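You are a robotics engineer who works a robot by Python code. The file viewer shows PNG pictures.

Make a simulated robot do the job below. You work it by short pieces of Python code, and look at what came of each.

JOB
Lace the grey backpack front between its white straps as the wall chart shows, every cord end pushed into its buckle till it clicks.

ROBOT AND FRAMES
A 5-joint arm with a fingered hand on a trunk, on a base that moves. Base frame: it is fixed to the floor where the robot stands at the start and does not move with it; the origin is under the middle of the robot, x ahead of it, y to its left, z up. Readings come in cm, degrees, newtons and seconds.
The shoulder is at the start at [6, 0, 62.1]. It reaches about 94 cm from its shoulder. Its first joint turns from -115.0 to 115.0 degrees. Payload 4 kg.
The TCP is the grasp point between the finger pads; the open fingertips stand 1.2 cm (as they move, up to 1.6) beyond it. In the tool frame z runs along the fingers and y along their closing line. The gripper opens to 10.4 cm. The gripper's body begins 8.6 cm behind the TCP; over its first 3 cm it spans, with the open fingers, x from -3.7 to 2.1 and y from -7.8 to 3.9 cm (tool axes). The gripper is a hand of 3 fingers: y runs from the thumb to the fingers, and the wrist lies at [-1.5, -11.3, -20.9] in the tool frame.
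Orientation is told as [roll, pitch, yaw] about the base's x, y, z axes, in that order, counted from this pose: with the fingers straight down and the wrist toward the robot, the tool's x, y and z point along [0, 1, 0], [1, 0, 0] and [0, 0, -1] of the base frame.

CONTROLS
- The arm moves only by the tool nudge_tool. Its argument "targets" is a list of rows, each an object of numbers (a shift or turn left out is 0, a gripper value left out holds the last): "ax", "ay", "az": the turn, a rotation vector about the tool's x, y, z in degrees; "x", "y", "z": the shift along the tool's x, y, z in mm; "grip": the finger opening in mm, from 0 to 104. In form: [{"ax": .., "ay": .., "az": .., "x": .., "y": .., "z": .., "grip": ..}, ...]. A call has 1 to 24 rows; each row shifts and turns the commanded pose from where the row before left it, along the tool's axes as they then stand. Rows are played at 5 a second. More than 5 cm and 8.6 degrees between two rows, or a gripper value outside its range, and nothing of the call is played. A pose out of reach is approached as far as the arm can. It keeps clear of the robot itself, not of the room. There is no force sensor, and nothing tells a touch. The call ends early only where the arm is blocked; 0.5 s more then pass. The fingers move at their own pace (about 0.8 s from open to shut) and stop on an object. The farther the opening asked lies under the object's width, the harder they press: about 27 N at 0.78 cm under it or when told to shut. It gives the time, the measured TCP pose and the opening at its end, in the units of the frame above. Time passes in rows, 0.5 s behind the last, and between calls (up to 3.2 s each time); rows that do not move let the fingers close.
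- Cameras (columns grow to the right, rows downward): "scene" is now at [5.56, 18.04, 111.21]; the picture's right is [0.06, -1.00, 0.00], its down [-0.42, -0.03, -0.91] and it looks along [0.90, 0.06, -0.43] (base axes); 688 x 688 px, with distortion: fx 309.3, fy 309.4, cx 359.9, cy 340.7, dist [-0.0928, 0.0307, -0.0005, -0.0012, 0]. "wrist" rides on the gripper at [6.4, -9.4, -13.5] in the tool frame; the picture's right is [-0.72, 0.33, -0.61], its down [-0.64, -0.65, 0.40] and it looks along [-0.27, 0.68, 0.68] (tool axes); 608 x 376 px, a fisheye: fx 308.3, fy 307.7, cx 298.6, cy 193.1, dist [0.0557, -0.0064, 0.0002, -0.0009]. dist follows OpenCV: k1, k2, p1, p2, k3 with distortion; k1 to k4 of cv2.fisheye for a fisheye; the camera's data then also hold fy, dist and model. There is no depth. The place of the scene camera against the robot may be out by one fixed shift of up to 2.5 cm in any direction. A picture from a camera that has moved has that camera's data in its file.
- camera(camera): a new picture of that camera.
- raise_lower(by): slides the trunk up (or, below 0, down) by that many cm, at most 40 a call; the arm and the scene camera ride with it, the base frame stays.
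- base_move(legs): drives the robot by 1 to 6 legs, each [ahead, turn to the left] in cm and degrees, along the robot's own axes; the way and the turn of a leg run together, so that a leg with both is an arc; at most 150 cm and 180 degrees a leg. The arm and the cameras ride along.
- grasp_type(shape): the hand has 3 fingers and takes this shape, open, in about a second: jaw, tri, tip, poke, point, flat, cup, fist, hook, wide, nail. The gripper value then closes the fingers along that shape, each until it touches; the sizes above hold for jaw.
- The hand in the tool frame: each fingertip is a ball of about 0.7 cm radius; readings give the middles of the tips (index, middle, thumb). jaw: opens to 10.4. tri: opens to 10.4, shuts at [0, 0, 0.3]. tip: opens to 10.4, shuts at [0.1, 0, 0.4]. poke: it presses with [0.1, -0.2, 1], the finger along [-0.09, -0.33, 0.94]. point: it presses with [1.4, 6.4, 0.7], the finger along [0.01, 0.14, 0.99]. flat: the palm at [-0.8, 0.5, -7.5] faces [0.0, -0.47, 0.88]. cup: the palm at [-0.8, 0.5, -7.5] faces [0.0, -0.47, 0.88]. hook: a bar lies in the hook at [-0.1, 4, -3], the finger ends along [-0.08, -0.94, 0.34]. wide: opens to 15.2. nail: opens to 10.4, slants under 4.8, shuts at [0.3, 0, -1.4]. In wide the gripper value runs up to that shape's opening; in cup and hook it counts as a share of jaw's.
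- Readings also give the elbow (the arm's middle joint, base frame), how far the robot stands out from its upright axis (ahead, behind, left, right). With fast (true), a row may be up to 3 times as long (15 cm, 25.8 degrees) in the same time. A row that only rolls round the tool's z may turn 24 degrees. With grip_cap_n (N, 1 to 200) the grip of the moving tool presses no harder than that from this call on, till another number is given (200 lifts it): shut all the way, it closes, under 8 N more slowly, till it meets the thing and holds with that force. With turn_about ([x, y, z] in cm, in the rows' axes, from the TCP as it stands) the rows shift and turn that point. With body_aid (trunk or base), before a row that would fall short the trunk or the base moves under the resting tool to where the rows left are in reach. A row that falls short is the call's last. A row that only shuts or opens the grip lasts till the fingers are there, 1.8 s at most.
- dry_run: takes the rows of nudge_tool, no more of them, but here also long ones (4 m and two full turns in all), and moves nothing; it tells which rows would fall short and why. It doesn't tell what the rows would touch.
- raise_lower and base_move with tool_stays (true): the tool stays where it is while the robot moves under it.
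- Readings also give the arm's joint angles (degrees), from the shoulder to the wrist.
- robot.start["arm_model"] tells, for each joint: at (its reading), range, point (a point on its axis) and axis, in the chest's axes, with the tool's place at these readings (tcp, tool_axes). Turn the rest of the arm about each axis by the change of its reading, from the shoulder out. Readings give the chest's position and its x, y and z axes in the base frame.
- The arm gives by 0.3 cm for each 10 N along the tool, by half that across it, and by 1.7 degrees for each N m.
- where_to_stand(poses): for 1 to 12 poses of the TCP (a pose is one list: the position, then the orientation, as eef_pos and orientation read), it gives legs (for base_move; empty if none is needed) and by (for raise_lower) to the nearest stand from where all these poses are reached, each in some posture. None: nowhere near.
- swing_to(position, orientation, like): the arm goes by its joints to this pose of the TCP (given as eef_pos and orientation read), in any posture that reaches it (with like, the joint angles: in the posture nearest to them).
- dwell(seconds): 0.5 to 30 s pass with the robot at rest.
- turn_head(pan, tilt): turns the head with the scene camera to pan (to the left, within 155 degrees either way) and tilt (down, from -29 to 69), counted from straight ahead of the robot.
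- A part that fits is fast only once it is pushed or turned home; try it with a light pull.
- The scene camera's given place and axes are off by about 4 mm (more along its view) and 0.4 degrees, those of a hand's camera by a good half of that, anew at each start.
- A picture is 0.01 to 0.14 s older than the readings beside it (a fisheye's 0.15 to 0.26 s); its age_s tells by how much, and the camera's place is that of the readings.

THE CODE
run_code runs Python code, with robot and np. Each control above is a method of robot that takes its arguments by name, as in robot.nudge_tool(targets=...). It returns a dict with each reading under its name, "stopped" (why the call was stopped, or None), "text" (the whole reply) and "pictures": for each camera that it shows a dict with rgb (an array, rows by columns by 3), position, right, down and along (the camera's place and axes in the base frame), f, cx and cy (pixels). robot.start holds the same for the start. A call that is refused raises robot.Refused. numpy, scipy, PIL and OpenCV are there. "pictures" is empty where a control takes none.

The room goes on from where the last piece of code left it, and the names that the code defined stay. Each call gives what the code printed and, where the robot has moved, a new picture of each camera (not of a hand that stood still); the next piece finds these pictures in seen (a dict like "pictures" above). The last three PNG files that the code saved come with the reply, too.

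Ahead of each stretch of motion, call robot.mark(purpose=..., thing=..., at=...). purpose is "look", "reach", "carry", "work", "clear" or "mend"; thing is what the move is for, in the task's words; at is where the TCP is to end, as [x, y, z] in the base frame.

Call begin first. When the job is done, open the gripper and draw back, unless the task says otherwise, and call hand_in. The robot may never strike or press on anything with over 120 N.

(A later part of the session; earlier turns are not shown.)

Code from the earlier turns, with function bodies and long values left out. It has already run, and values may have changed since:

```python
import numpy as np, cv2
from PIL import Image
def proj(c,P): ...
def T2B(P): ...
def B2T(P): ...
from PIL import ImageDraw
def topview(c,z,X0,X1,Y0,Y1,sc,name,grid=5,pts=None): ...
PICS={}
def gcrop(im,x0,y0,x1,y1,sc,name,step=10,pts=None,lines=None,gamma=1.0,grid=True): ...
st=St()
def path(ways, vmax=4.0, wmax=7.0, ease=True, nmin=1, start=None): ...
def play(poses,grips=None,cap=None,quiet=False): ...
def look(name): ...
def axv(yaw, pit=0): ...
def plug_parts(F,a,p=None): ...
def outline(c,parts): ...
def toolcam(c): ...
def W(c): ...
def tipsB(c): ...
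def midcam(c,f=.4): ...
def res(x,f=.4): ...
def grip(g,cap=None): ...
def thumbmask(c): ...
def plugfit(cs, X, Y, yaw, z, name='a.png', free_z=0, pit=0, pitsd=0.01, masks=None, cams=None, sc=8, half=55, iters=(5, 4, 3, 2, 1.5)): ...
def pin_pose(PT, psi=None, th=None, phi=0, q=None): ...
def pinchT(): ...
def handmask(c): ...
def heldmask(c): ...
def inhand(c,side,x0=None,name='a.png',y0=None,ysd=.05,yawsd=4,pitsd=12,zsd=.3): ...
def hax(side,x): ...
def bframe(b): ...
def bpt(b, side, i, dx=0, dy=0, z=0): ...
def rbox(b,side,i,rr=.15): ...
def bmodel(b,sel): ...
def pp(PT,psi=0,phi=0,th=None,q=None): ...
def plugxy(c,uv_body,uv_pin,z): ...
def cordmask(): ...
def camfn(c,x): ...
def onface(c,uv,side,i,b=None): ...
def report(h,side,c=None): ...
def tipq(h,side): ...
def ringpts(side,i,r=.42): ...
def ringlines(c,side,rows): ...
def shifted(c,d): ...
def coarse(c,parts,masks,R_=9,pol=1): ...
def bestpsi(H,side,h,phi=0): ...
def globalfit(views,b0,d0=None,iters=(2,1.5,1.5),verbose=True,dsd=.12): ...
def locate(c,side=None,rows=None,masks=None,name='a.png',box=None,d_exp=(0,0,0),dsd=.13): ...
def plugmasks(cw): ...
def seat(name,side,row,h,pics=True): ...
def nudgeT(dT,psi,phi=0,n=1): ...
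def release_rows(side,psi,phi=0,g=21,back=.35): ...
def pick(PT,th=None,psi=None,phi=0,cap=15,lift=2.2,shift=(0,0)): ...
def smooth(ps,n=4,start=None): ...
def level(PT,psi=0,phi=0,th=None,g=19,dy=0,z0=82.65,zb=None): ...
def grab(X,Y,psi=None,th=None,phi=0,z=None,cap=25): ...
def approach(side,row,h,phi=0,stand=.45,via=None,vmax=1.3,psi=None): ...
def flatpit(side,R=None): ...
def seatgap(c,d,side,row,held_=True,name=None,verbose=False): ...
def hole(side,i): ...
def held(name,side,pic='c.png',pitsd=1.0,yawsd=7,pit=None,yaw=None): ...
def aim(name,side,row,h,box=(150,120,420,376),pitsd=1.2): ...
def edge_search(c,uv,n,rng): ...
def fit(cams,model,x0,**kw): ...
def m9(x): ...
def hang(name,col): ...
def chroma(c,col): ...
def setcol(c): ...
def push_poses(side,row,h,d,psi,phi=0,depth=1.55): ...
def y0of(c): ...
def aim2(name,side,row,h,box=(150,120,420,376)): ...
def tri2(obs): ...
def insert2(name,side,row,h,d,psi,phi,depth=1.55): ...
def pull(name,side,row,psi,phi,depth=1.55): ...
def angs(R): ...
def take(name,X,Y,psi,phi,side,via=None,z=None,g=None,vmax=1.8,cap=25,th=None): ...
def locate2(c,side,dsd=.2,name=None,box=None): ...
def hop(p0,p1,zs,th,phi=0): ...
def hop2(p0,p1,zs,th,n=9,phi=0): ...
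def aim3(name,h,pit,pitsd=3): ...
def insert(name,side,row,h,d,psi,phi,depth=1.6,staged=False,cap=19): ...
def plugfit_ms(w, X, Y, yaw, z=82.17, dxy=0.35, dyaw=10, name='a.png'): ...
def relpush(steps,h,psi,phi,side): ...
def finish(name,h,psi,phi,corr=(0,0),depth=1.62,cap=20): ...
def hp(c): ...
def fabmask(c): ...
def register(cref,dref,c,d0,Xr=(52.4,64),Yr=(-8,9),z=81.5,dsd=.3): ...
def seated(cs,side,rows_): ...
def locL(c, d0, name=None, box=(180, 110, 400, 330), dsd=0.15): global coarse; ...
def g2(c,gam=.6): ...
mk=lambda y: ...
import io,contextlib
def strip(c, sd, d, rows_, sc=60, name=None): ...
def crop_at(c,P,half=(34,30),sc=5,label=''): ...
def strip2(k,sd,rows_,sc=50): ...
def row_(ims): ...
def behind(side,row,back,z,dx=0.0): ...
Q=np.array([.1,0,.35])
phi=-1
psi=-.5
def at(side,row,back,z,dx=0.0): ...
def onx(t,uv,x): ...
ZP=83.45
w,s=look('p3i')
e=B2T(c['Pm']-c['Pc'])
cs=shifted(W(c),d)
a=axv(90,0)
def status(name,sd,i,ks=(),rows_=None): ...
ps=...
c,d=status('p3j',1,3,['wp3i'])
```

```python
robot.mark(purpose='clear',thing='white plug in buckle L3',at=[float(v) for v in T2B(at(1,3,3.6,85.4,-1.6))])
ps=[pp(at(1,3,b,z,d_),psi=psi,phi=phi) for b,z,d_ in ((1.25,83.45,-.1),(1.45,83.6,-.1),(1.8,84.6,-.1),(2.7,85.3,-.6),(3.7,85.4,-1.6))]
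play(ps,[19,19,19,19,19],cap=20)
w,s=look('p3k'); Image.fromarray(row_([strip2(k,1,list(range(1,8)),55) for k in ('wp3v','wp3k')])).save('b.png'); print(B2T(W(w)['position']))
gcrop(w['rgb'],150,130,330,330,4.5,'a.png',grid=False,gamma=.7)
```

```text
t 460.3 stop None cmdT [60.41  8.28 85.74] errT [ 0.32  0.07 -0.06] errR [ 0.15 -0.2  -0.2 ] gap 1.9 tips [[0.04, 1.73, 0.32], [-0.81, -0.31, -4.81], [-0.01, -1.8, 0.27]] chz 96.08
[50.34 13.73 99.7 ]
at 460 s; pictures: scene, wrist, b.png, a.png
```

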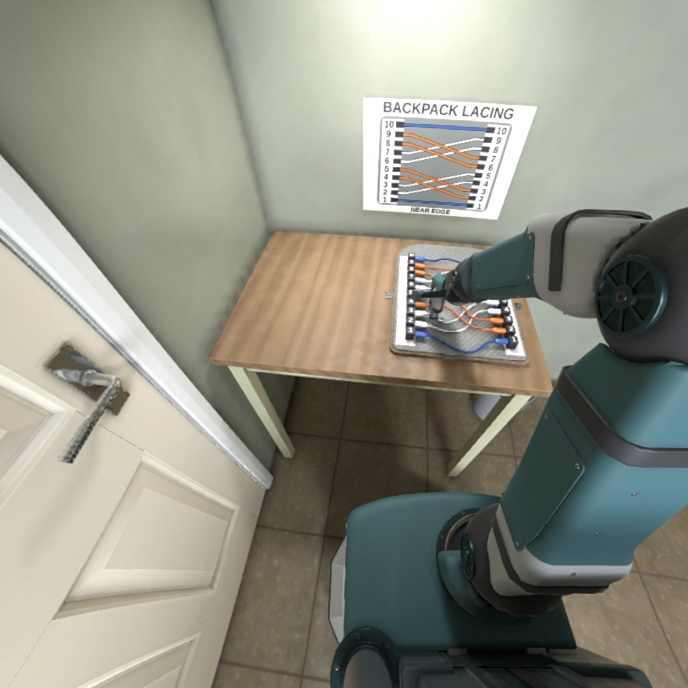

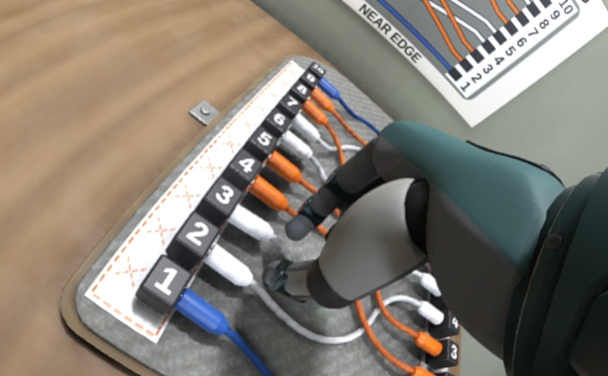

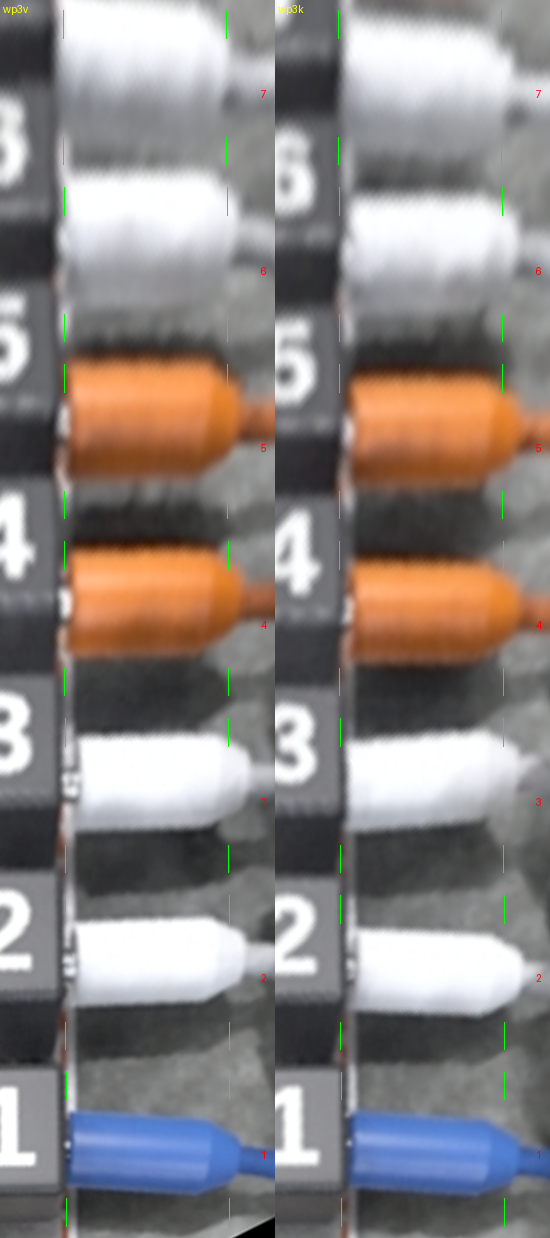

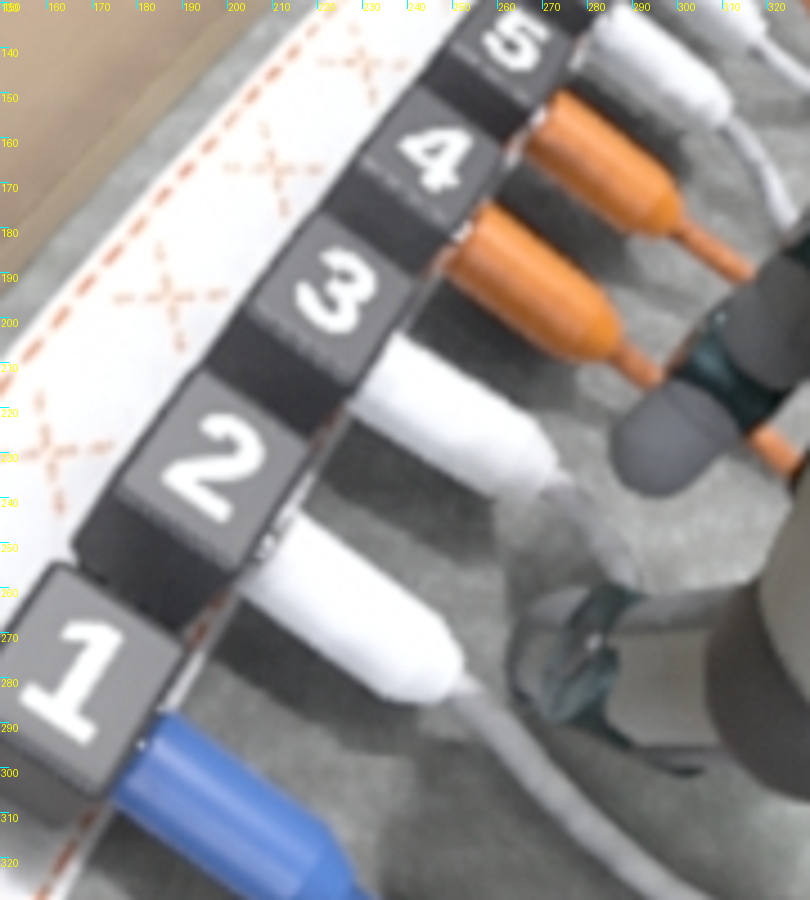

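```python
def press_rows(sd,i,z,dx,psi_,phi_=-1,b0=1.8,b1=.8):
    P=lambda b,zz,d_=dx:pp(at(sd,i,b,zz,d_),psi=psi_,phi=phi_)
    down=[P(b0+.1,z+.85,dx+.08),P(b0,z+.1,dx+.05),P(b0,z),P(b0,z+.005),P(b0-.02,z)]
    push=[P(b0+(b1-b0)*f,z) for f in (.35,.72,1)]
    return down,[19,19,0,0,0],push,[P(1.35,z),P(1.55,z+.2),P(1.8,z+1.15)]
def press(sd,i,z,dx,psi_,col,lead=None,phi_=-1):
    down,gd,push,rel=press_rows(sd,i,z,dx,psi_,phi_); nm='%s plug in buckle %s%d'%(col,'L' if sd>0 else 'R',i)
    robot.mark(purpose='reach',thing=nm,at=[float(v) for v in T2B(at(sd,i,1.8,z))])
    lead=lead or []; play(lead+down,[19]*len(lead)+gd,cap=20,quiet=True)
    robot.mark(purpose='work',thing=nm+', pressed home',at=[float(v) for v in T2B(at(sd,i,.8,z))])
    play(push,cap=20); return rel
def across(rel,sd,i,z,dx,psi_,phi_=-1):
    # let go, rise and pass over to row i
    p0=B2T(rel[-1][0]+rel[-1][1]@Q); p1=at(sd,i,1.95,z+1.6,dx+.08); n=max(2,int(np.ceil(np.linalg.norm(p1-p0)/2.6)))
    fs=[.35,.92] if n==2 else list(np.linspace(0,1,n+1)[1:]); 
    return rel+[pp(np.r_[(p0+(p1-p0)*f)[:2],z+1.75 if f<.9 else z+1.6],psi=psi_,phi=phi_) for f in fs]
ZL=83.45
rel=press(1,2,ZL,-.1,-.5,'white',lead=[pp(at(1,2,2.6,85.25,.5),psi=-.5,phi=-1),pp(at(1,2,2.0,85.0,0),psi=-.5,phi=-1)])
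c,d=status('p2j',1,2,['wp3j'])
```

```text
t 463.3 stop None cmdT [58.69 11.16 83.78] errT [ 0.17 -0.47  0.15] errR [-0.12  0.   -0.2 ] gap 0.54 tips [[0.09, 0.97, 0.39], [-0.89, -0.31, -5.83], [-0.3, -0.95, 0.23]] chz 96.0
offset [ 0.15 -0.12  0.03] sd [0.03 0.01 0.08] n 223 rms 0.25
[ 0.24 -0.54 -0.22] [array([ 1.11, -1.36,  0.15]), array([-0.81, -1.75,  0.22])]
at 463 s; pictures: scene, wrist, a.png, b.png
```

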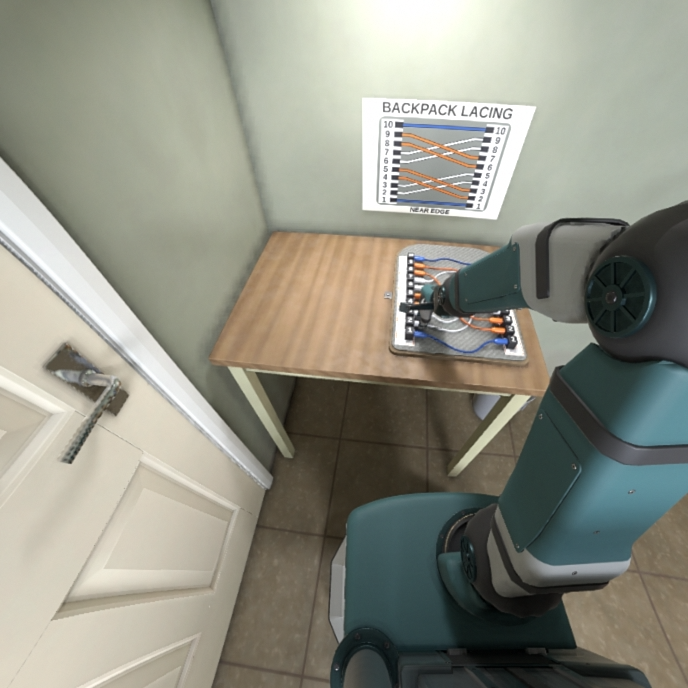

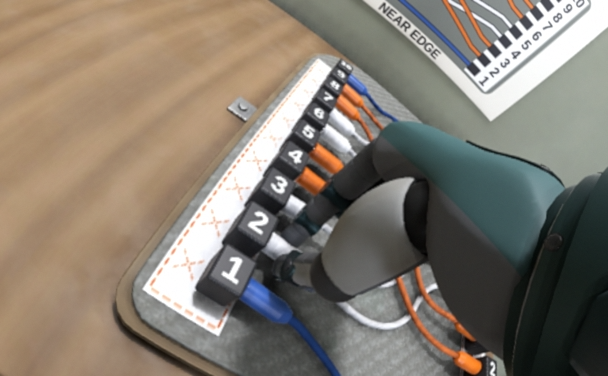

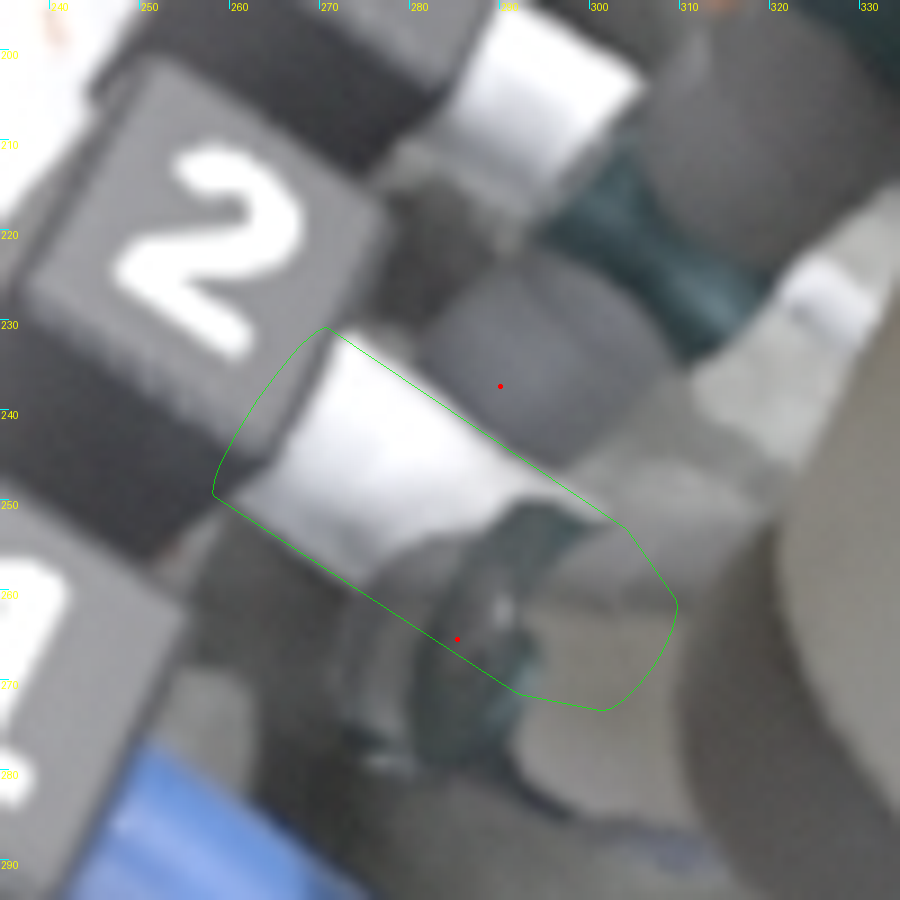

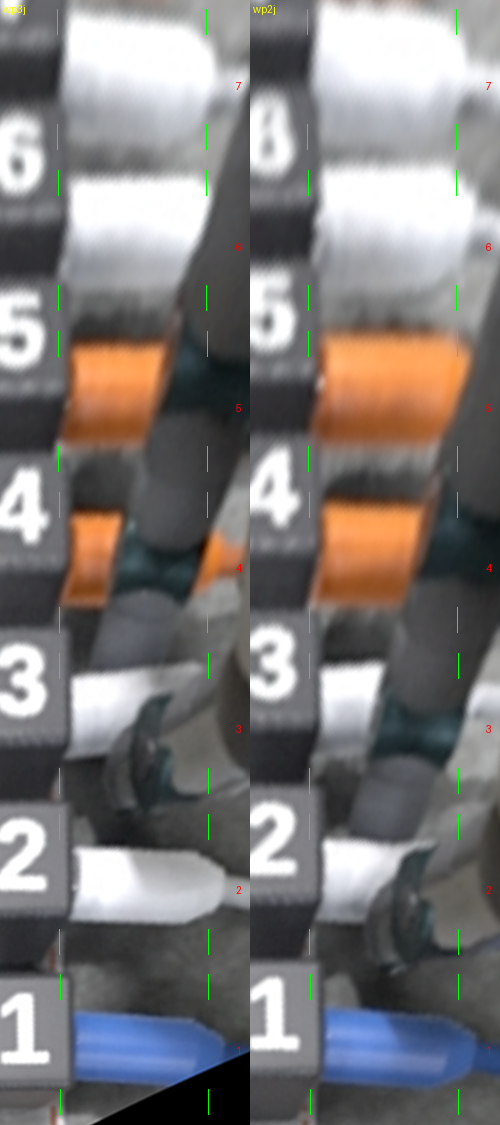

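```python
ZL=83.36; ims=[]
for i,col in ((4,'orange'),(5,'orange'),(6,'white')):
    rel=press(1,i,ZL,-.12,-.5,col,lead=across(rel,1,i,ZL,-.12,-.5))
    c,d=status('p%dj'%i,1,i); ims.append(np.array(Image.open('a.png').resize((500,500))))
    if abs(B2T(c['Pm']-c['Pc'])[2])>.45 or st.last['finger_gap']<.3: print('odd'); break
Image.fromarray(np.hstack(ims)).save('a.png')
```

```text
t 467.0 stop None cmdT [65.1  11.18 83.7 ] errT [ 0.37 -0.45 -0.05] errR [-0.03  0.1  -0.3 ] gap 0.75 tips [[0.08, 1.03, 0.4], [-0.8, -0.3, -5.88], [-0.31, -1.0, 0.22]] chz 95.93
offset [ 0.09 -0.15 -0.01] sd [0.01 0.01 0.04] n 384 rms 0.33
[ 0.28 -0.55 -0.26] [array([ 1.19, -1.37,  0.  ]), array([-0.85, -1.76,  0.1 ])]
t 470.4 stop None cmdT [68.32 11.19 83.7 ] errT [ 0.24 -0.34  0.  ] errR [ 0.   0.2 -0.4] gap 0.9 tips [[0.12, 1.1, 0.36], [-0.89, -0.39, -5.79], [-0.43, -0.99, 0.23]] chz 96.05
offset [0.04 0.01 0.01] sd [0.03 0.01 0.04] n 379 rms 0.27
[ 0.16 -0.3  -0.24] [array([ 1.14, -1.08,  0.07]), array([-0.95, -1.63,  0.1 ])]
t 474.1 stop None cmdT [71.53 11.2  83.7 ] errT [ 0.44 -0.51 -0.06] errR [-0.   0.2 -0.5] gap 0.75 tips [[0.13, 1.11, 0.35], [-0.91, -0.31, -5.79], [-0.32, -1.03, 0.19]] chz 95.97
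offset [ 0.12 -0.08 -0.03] sd [0.01 0.01 0.03] n 380 rms 0.30
[ 0.35 -0.54 -0.28] [array([ 1.34, -1.32,  0.04]), array([-0.81, -1.77,  0.12])]
at 474 s; pictures: scene, wrist, b.png, a.png
```

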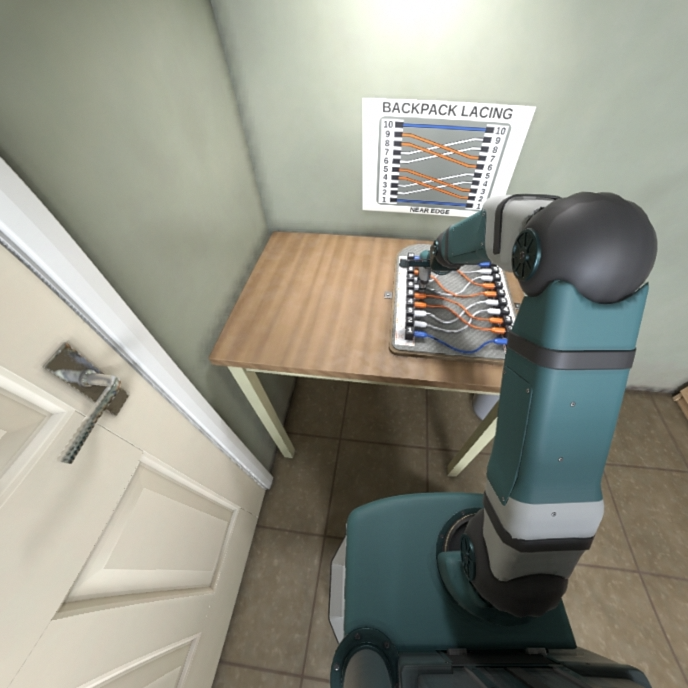

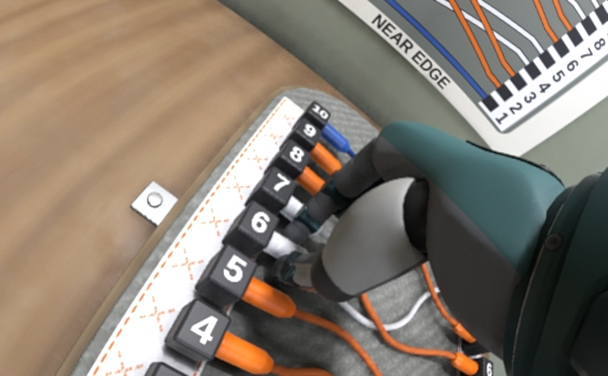

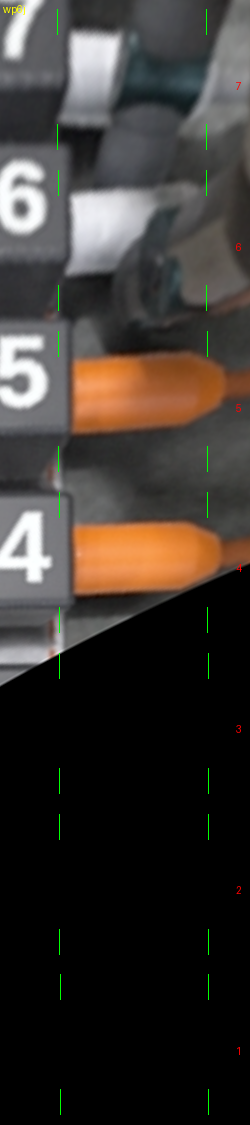

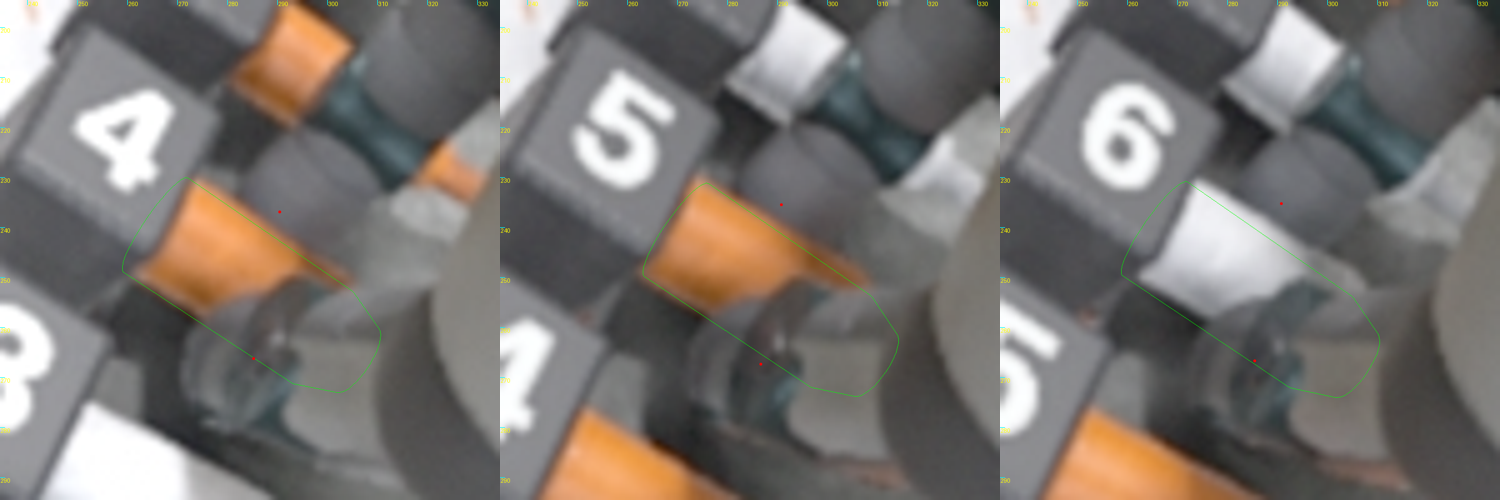

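```python
robot.mark(purpose='clear',thing='white plug in buckle L6',at=[float(v) for v in T2B([72,6.3,86.2])])
ps=rel+[pp((71.7,9.0,85.7),psi=-.5,phi=-1),pp((72,6.3,86.2),psi=-.5,phi=-1)]
play(ps,[19]*len(ps),cap=20)
w,s=look('p6k'); print(B2T(W(w)['position']))
Image.fromarray(row_([strip2(k,1,list(range(3,11)),42) for k in ('wp3k','wp6k')])).save('b.png')
gcrop(w['rgb'],90,70,330,370,3.5,'a.png',grid=False,gamma=.7)
```

```text
t 475.7 stop None cmdT [71.99  6.18 86.55] errT [ 0.12 -0.05 -0.2 ] errR [ 0.2  0.1 -0.3] gap 1.71 tips [[0.0, 1.56, 0.4], [-0.8, -0.46, -5.02], [0.0, -1.71, 0.39]] chz 96.05
[ 61.93  12.19 100.29]
at 476 s; pictures: scene, wrist, b.png, a.png
```

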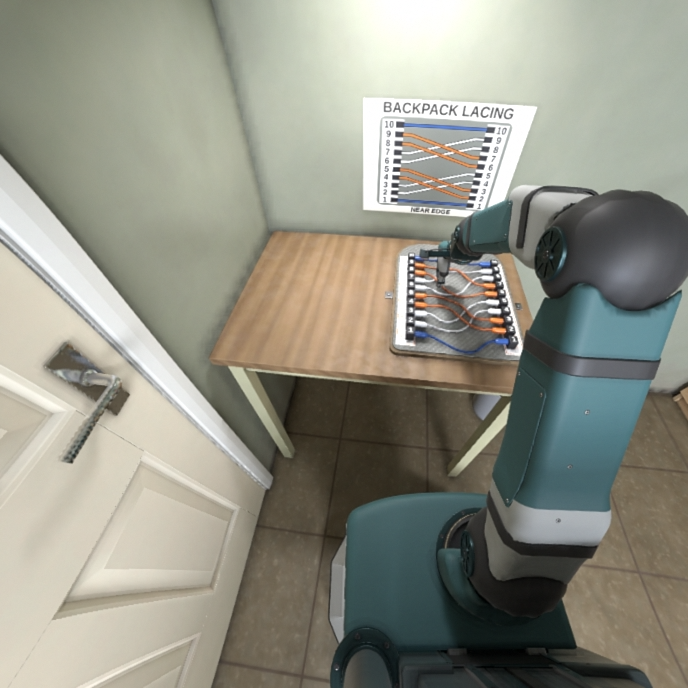

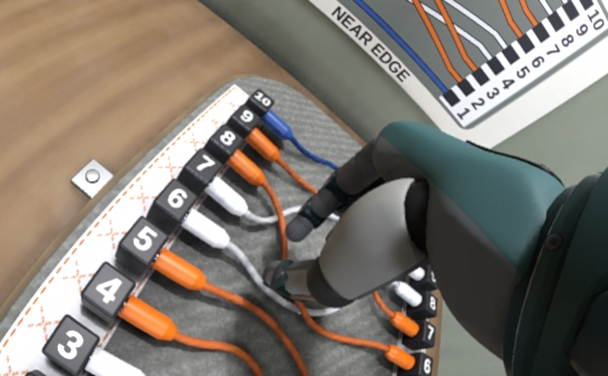

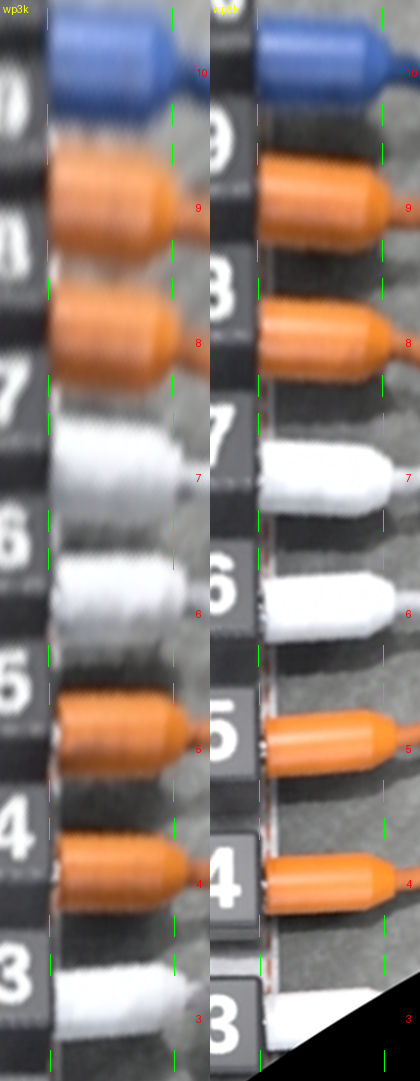

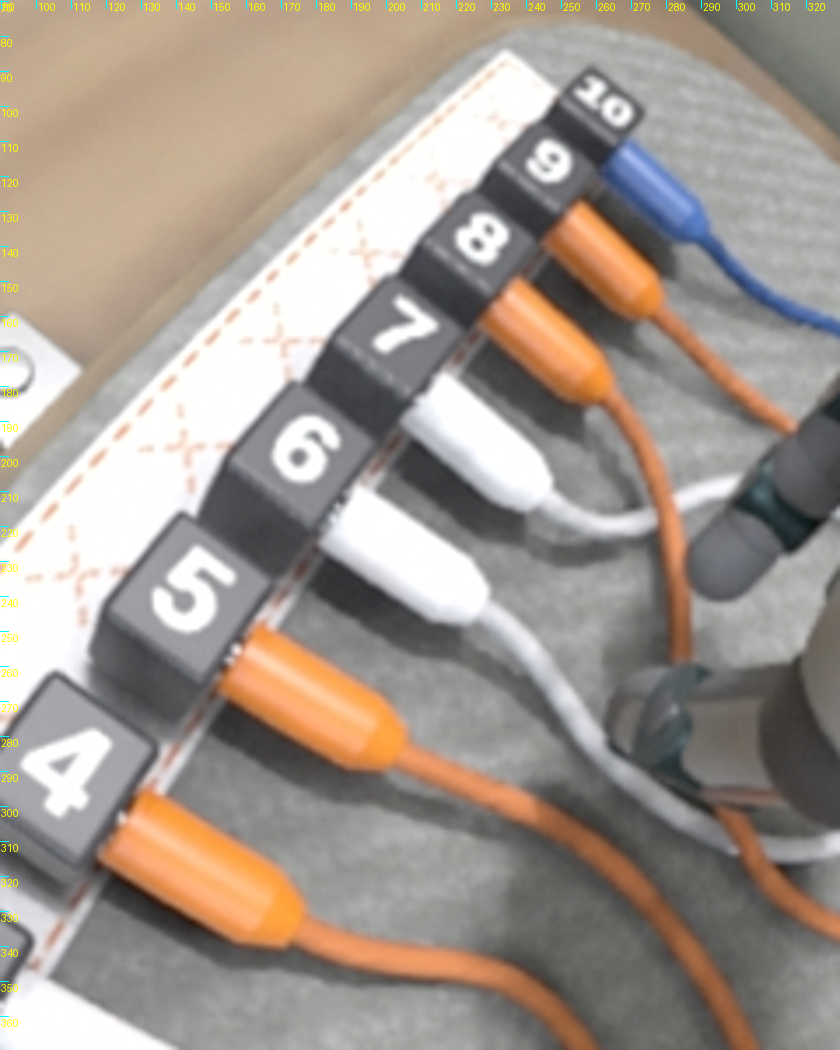

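```python
def zoomgap(k,sd,rows_,sc=150):
    c=PICS[k]; e=B2T(c['Pm']-c['Pc'])
    with contextlib.redirect_stdout(io.StringIO()): d=locL(c,np.array([e[0]*.5,e[1]*.9,-.2])) if sd>0 else locate2(c,-1)
    cs=g2(shifted(W(c),d),.8); out=[]
    for i in rows_:
        Hh=hole(sd,i); I=topview(cs,83.06,Hh[0]-1.1,Hh[0]+1.2,Hh[1]-(.9 if sd>0 else .5),Hh[1]+(.5 if sd>0 else .9),sc,None,grid=0).crop((0,0,208,343)); D=ImageDraw.Draw(I)
        for m in range(-2,6): u=((.5+m*.1) if sd>0 else (.9-m*.1))*sc; D.line([(u,0),(u,14 if m==0 else 6)],fill=(0,255,0))
        D.text((3,20),'%s %d'%(k,i),fill=(255,255,0)); out.append(np.array(I))
    return np.hstack(out)
Image.fromarray(np.vstack([zoomgap('wp3v',1,range(1,8)),zoomgap('wp3k',1,range(1,8)),zoomgap('wp6k',1,range(4,11))])).save('a.png')
```

```text
at 476 s; pictures: a.png
```

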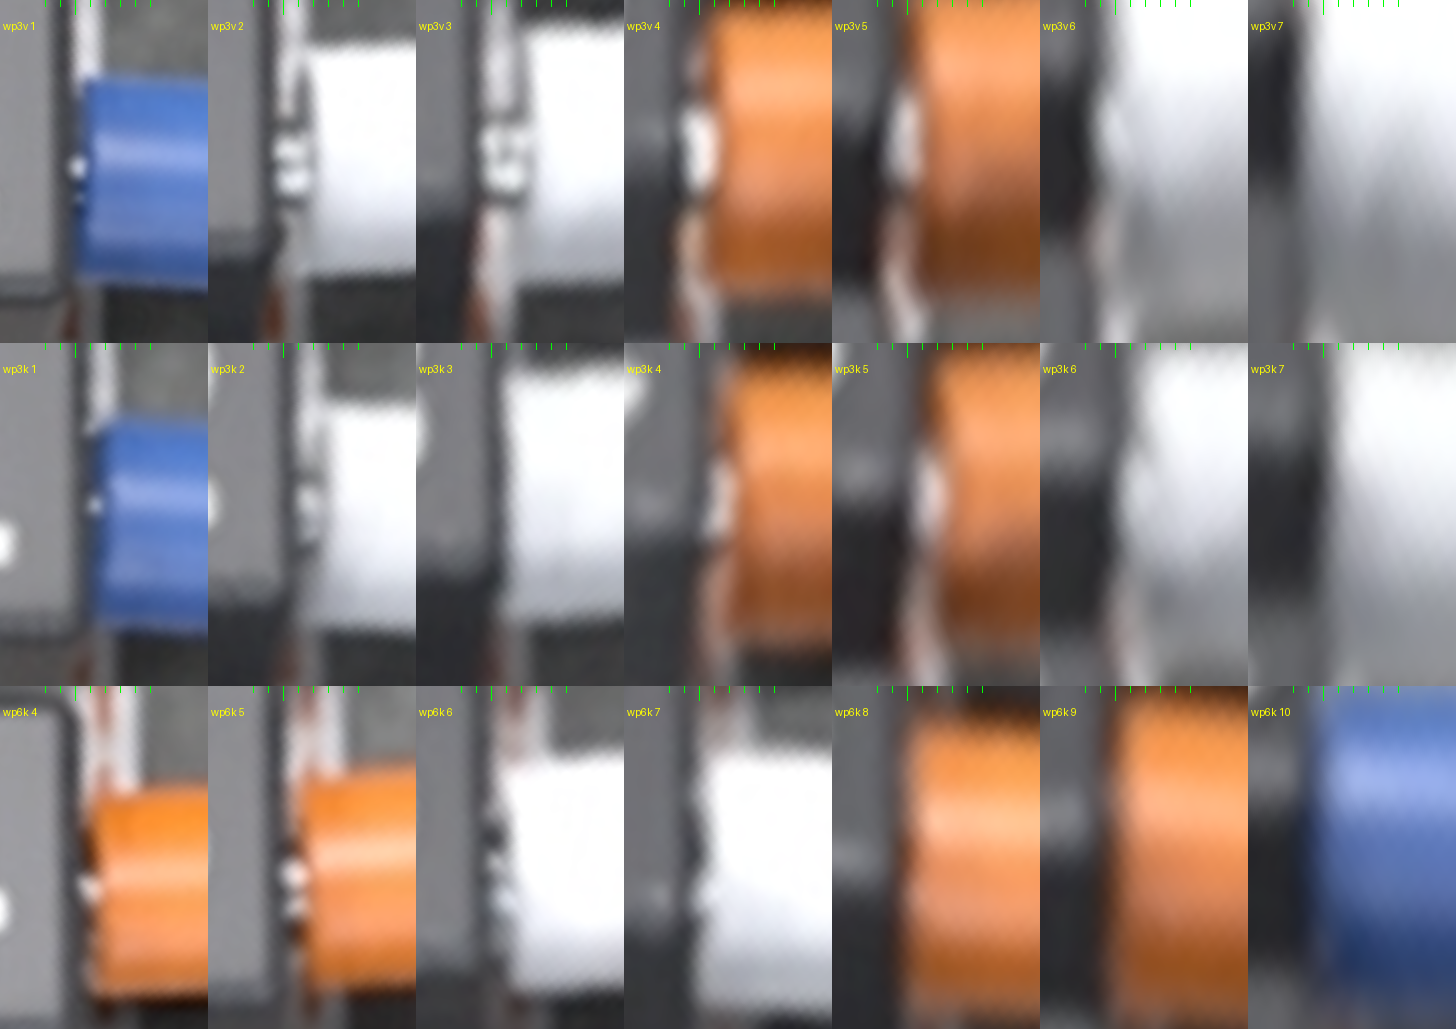

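```python
side,row=-1,8; ZR=83.3; DXR=-.08
robot.mark(purpose='reach',thing='white plug in buckle R8',at=[float(v) for v in T2B(at(-1,8,1.85,ZR))])
ps=path([pp((75.5,-2,86.2),psi=-.5,phi=-1),pp(at(-1,8,2.0,85.0,0),psi=-.5,phi=-1)],vmax=3.2)
play(ps,cap=20)
w,s=look('q8v'); d=locate2(w,-1,name='a.png',box=(200,100,420,376)); print(d,angs(st.R),[np.round(B2T(w['Pc']+w['Rc']@w['tips'][j])+d-hole(-1,8),2) for j in (0,2)])
Image.fromarray(row_([strip2(k,-1,list(range(5,11)),50) for k in ('wfin','wq8v')])).save('b.png')
```

```text
t 477.6 stop None cmdT [78.2  -8.03 85.36] errT [ 0.22  0.11 -0.11] errR [ 0.19  0.3  -0.1 ] gap 1.7 tips [[0.0, 1.56, 0.4], [-0.89, -0.41, -4.69], [0.0, -1.71, 0.39]] chz 96.05
offset [ 0.07  0.05 -0.09] sd [0.04 0.1  0.12] n 116 rms 0.20
[ 0.18  0.15 -0.17] (np.float64(-6.481866650675354), np.float64(1.000000000000012), np.float64(-0.6136266370438506)) [array([1.74, 2.03, 1.76]), array([-1.53,  2.06,  1.71])]
at 478 s; pictures: scene, wrist, a.png, b.png
```

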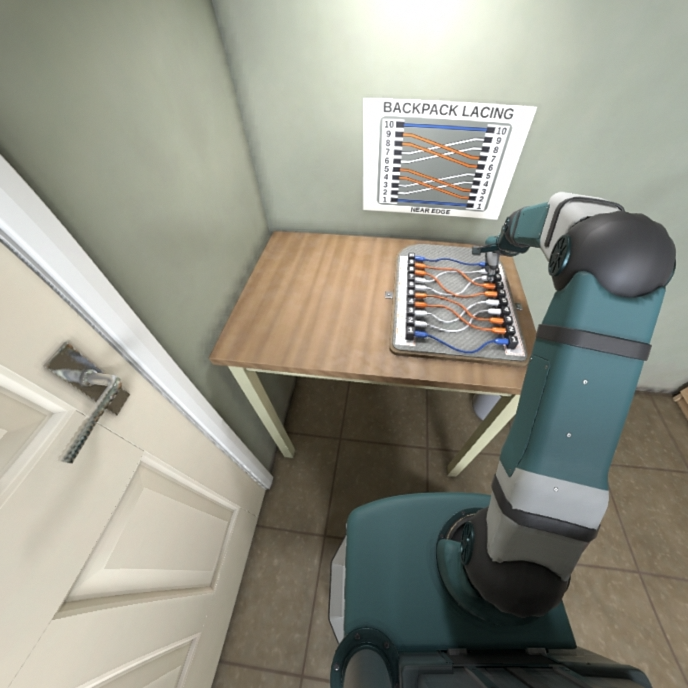

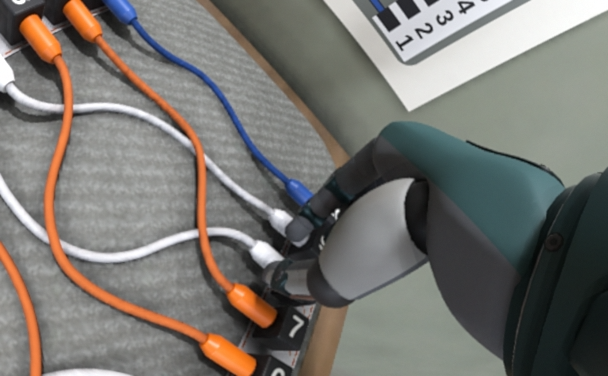

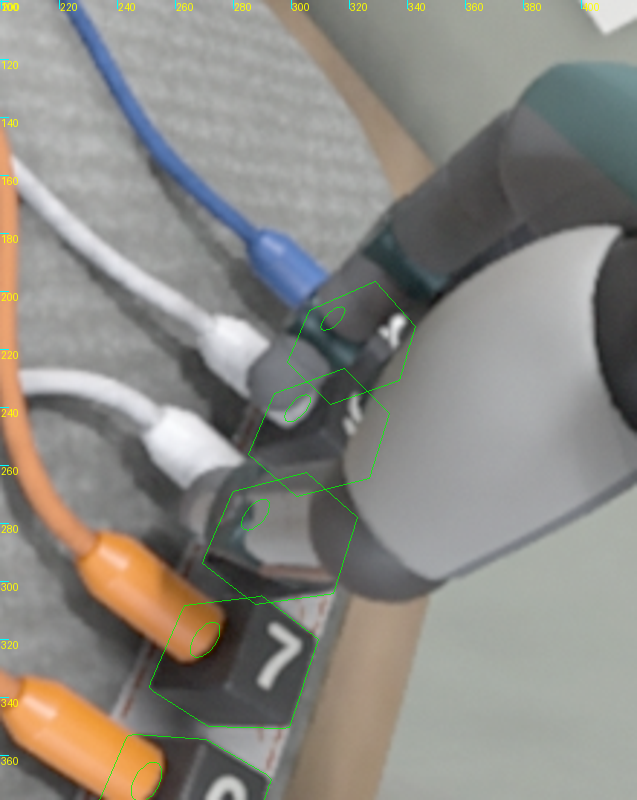

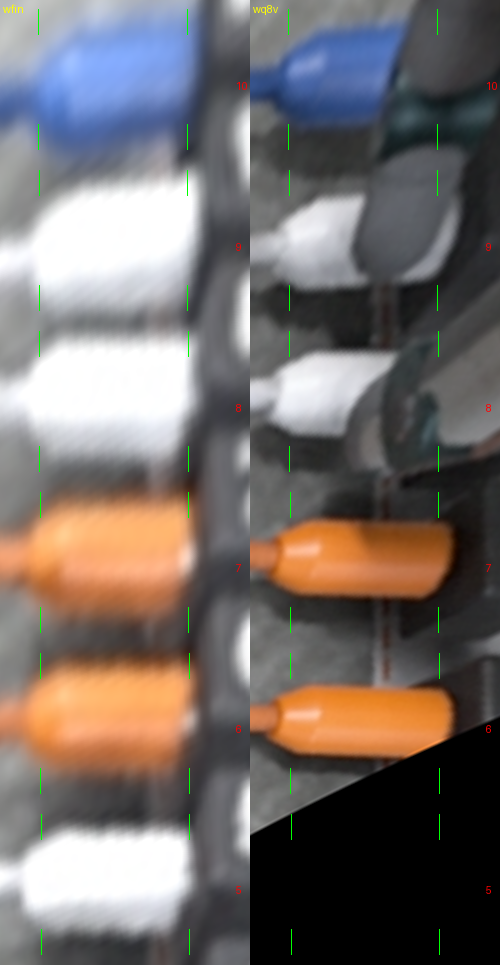

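```python
DXR=-.03
down,gd,push,rel=press_rows(-1,8,ZR,DXR,-.5,b0=1.75)
play(down,gd,cap=10)
c0,_=look('q8a')
robot.mark(purpose='work',thing='white plug in buckle R8, light pull',at=[float(v) for v in T2B(at(-1,8,2.5,ZR))])
play([pp(at(-1,8,b,ZR,DXR),psi=-.5,phi=-1) for b in (2.15,2.55)],cap=10)
c1,_=look('q8b')
for c in (c0,c1):
    d=locate2(c,-1); print(d,[np.round(B2T(c['Pc']+c['Rc']@c['tips'][j])+d-hole(-1,8),2) for j in (0,2)])
Image.fromarray(row_([strip2(k,-1,list(range(6,11)),60) for k in ('wq8v','wq8a','wq8b')])).save('b.png')
Image.fromarray(np.hstack([gcrop(c['rgb'],230,190,330,330,6,None,grid=False,gamma=.7) for c in (c0,c1)])).save('a.png')
```

```text
t 479.0 stop None cmdT [78.17 -8.3  83.66] errT [ 0.18  0.05 -0.23] errR [ 0.26  0.2  -0.3 ] gap 0.76 tips [[0.13, 0.94, 0.35], [-0.8, -0.3, -5.13], [-0.1, -1.29, 0.29]] chz 96.04
t 479.9 stop None cmdT [78.17 -7.48 83.66] errT [ 0.19 -0.31 -0.17] errR [-0.06  0.1  -0.2 ] gap 0.72 tips [[0.13, 0.94, 0.35], [-0.78, -0.29, -5.79], [-0.28, -1.38, 0.25]] chz 96.04
offset [ 0.04  0.08 -0.12] sd [0.04 0.08 0.09] n 102 rms 0.22
[ 0.12  0.13 -0.2 ] [array([1.03, 1.88, 0.05]), array([-1.2 ,  1.67,  0.1 ])]
offset [ 0.11 -0.04 -0.09] sd [0.05 0.1  0.11] n 98 rms 0.22
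[ 0.21 -0.32 -0.17] [array([1.11, 2.25, 0.08]), array([-1.21,  1.87,  0.19])]
at 480 s; pictures: scene, wrist, b.png, a.png
```

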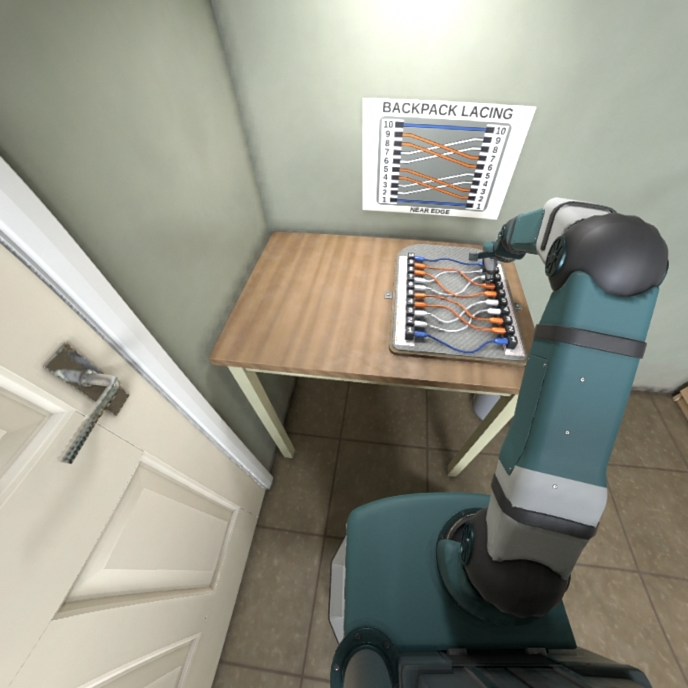

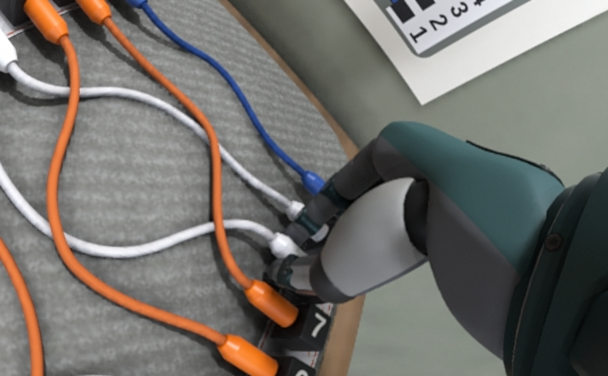

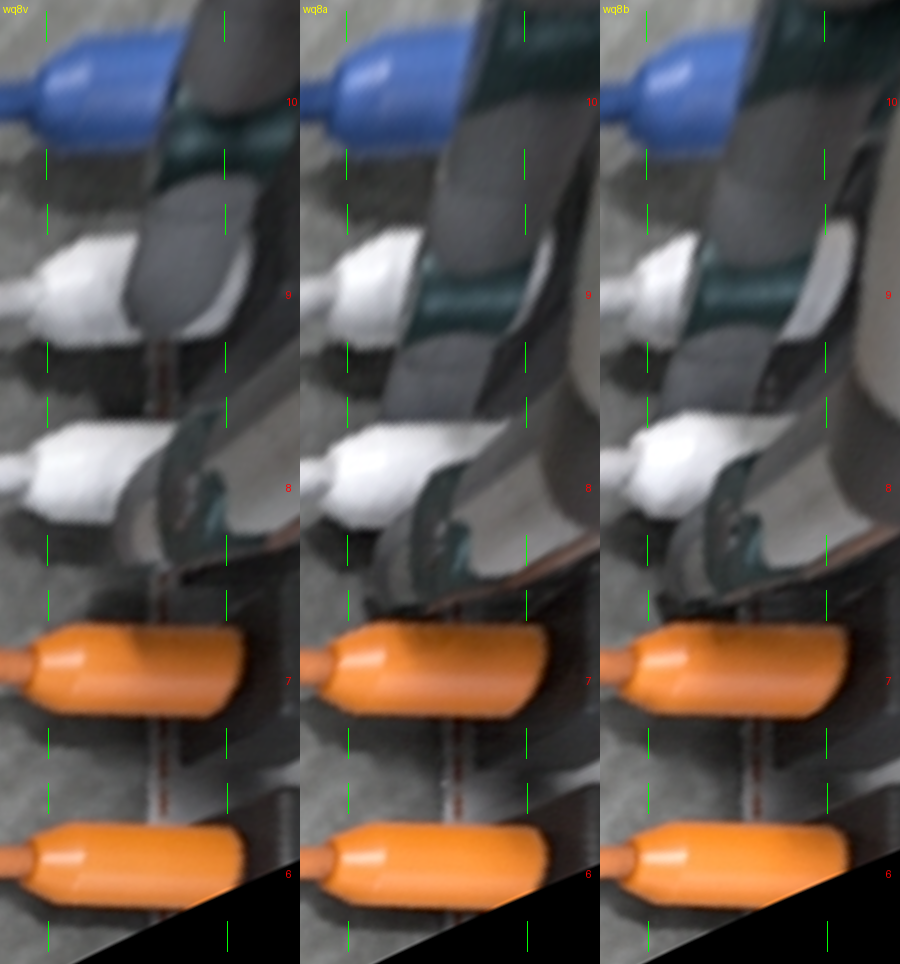

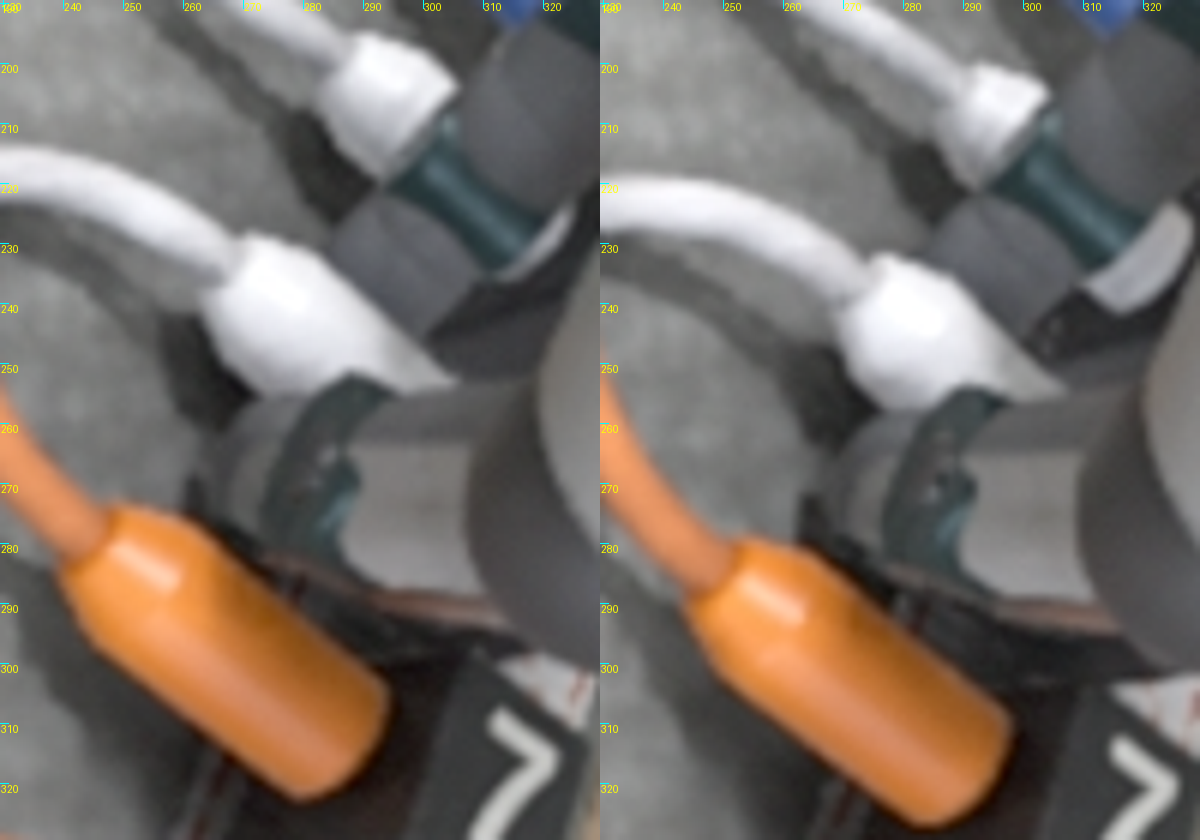

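```python
robot.mark(purpose='work',thing='white plug in buckle R8, pressed home',at=[float(v) for v in T2B(at(-1,8,1.0,ZR))])
play([pp(at(-1,8,b,ZR-.03,d_),psi=-.5,phi=-1) for b,d_ in ((2.15,-.03),(1.75,-.06),(1.35,-.1),(1.0,-.12))],cap=20)
c,_=look('q8j'); d=locate2(c,-1); print(d,[np.round(B2T(c['Pc']+c['Rc']@c['tips'][j])+d-hole(-1,8),2) for j in (0,2)])
Image.fromarray(row_([strip2(k,-1,list(range(6,11)),60) for k in ('wq8v','wq8b','wq8j')])).save('b.png')
```

```text
t 481.2 stop None cmdT [78.08 -9.02 83.63] errT [ 0.25  0.44 -0.17] errR [0.02 0.1  0.3 ] gap 0.68 tips [[0.13, 0.94, 0.35], [-0.79, -0.15, -5.81], [0.32, -1.13, 0.18]] chz 95.9
offset [ 0.14  0.04 -0.14] sd [0.04 0.1  0.11] n 96 rms 0.22
[ 0.27  0.44 -0.22] [array([1.09, 1.46, 0.  ]), array([-0.98,  1.69,  0.11])]
at 481 s; pictures: scene, wrist, b.png
```

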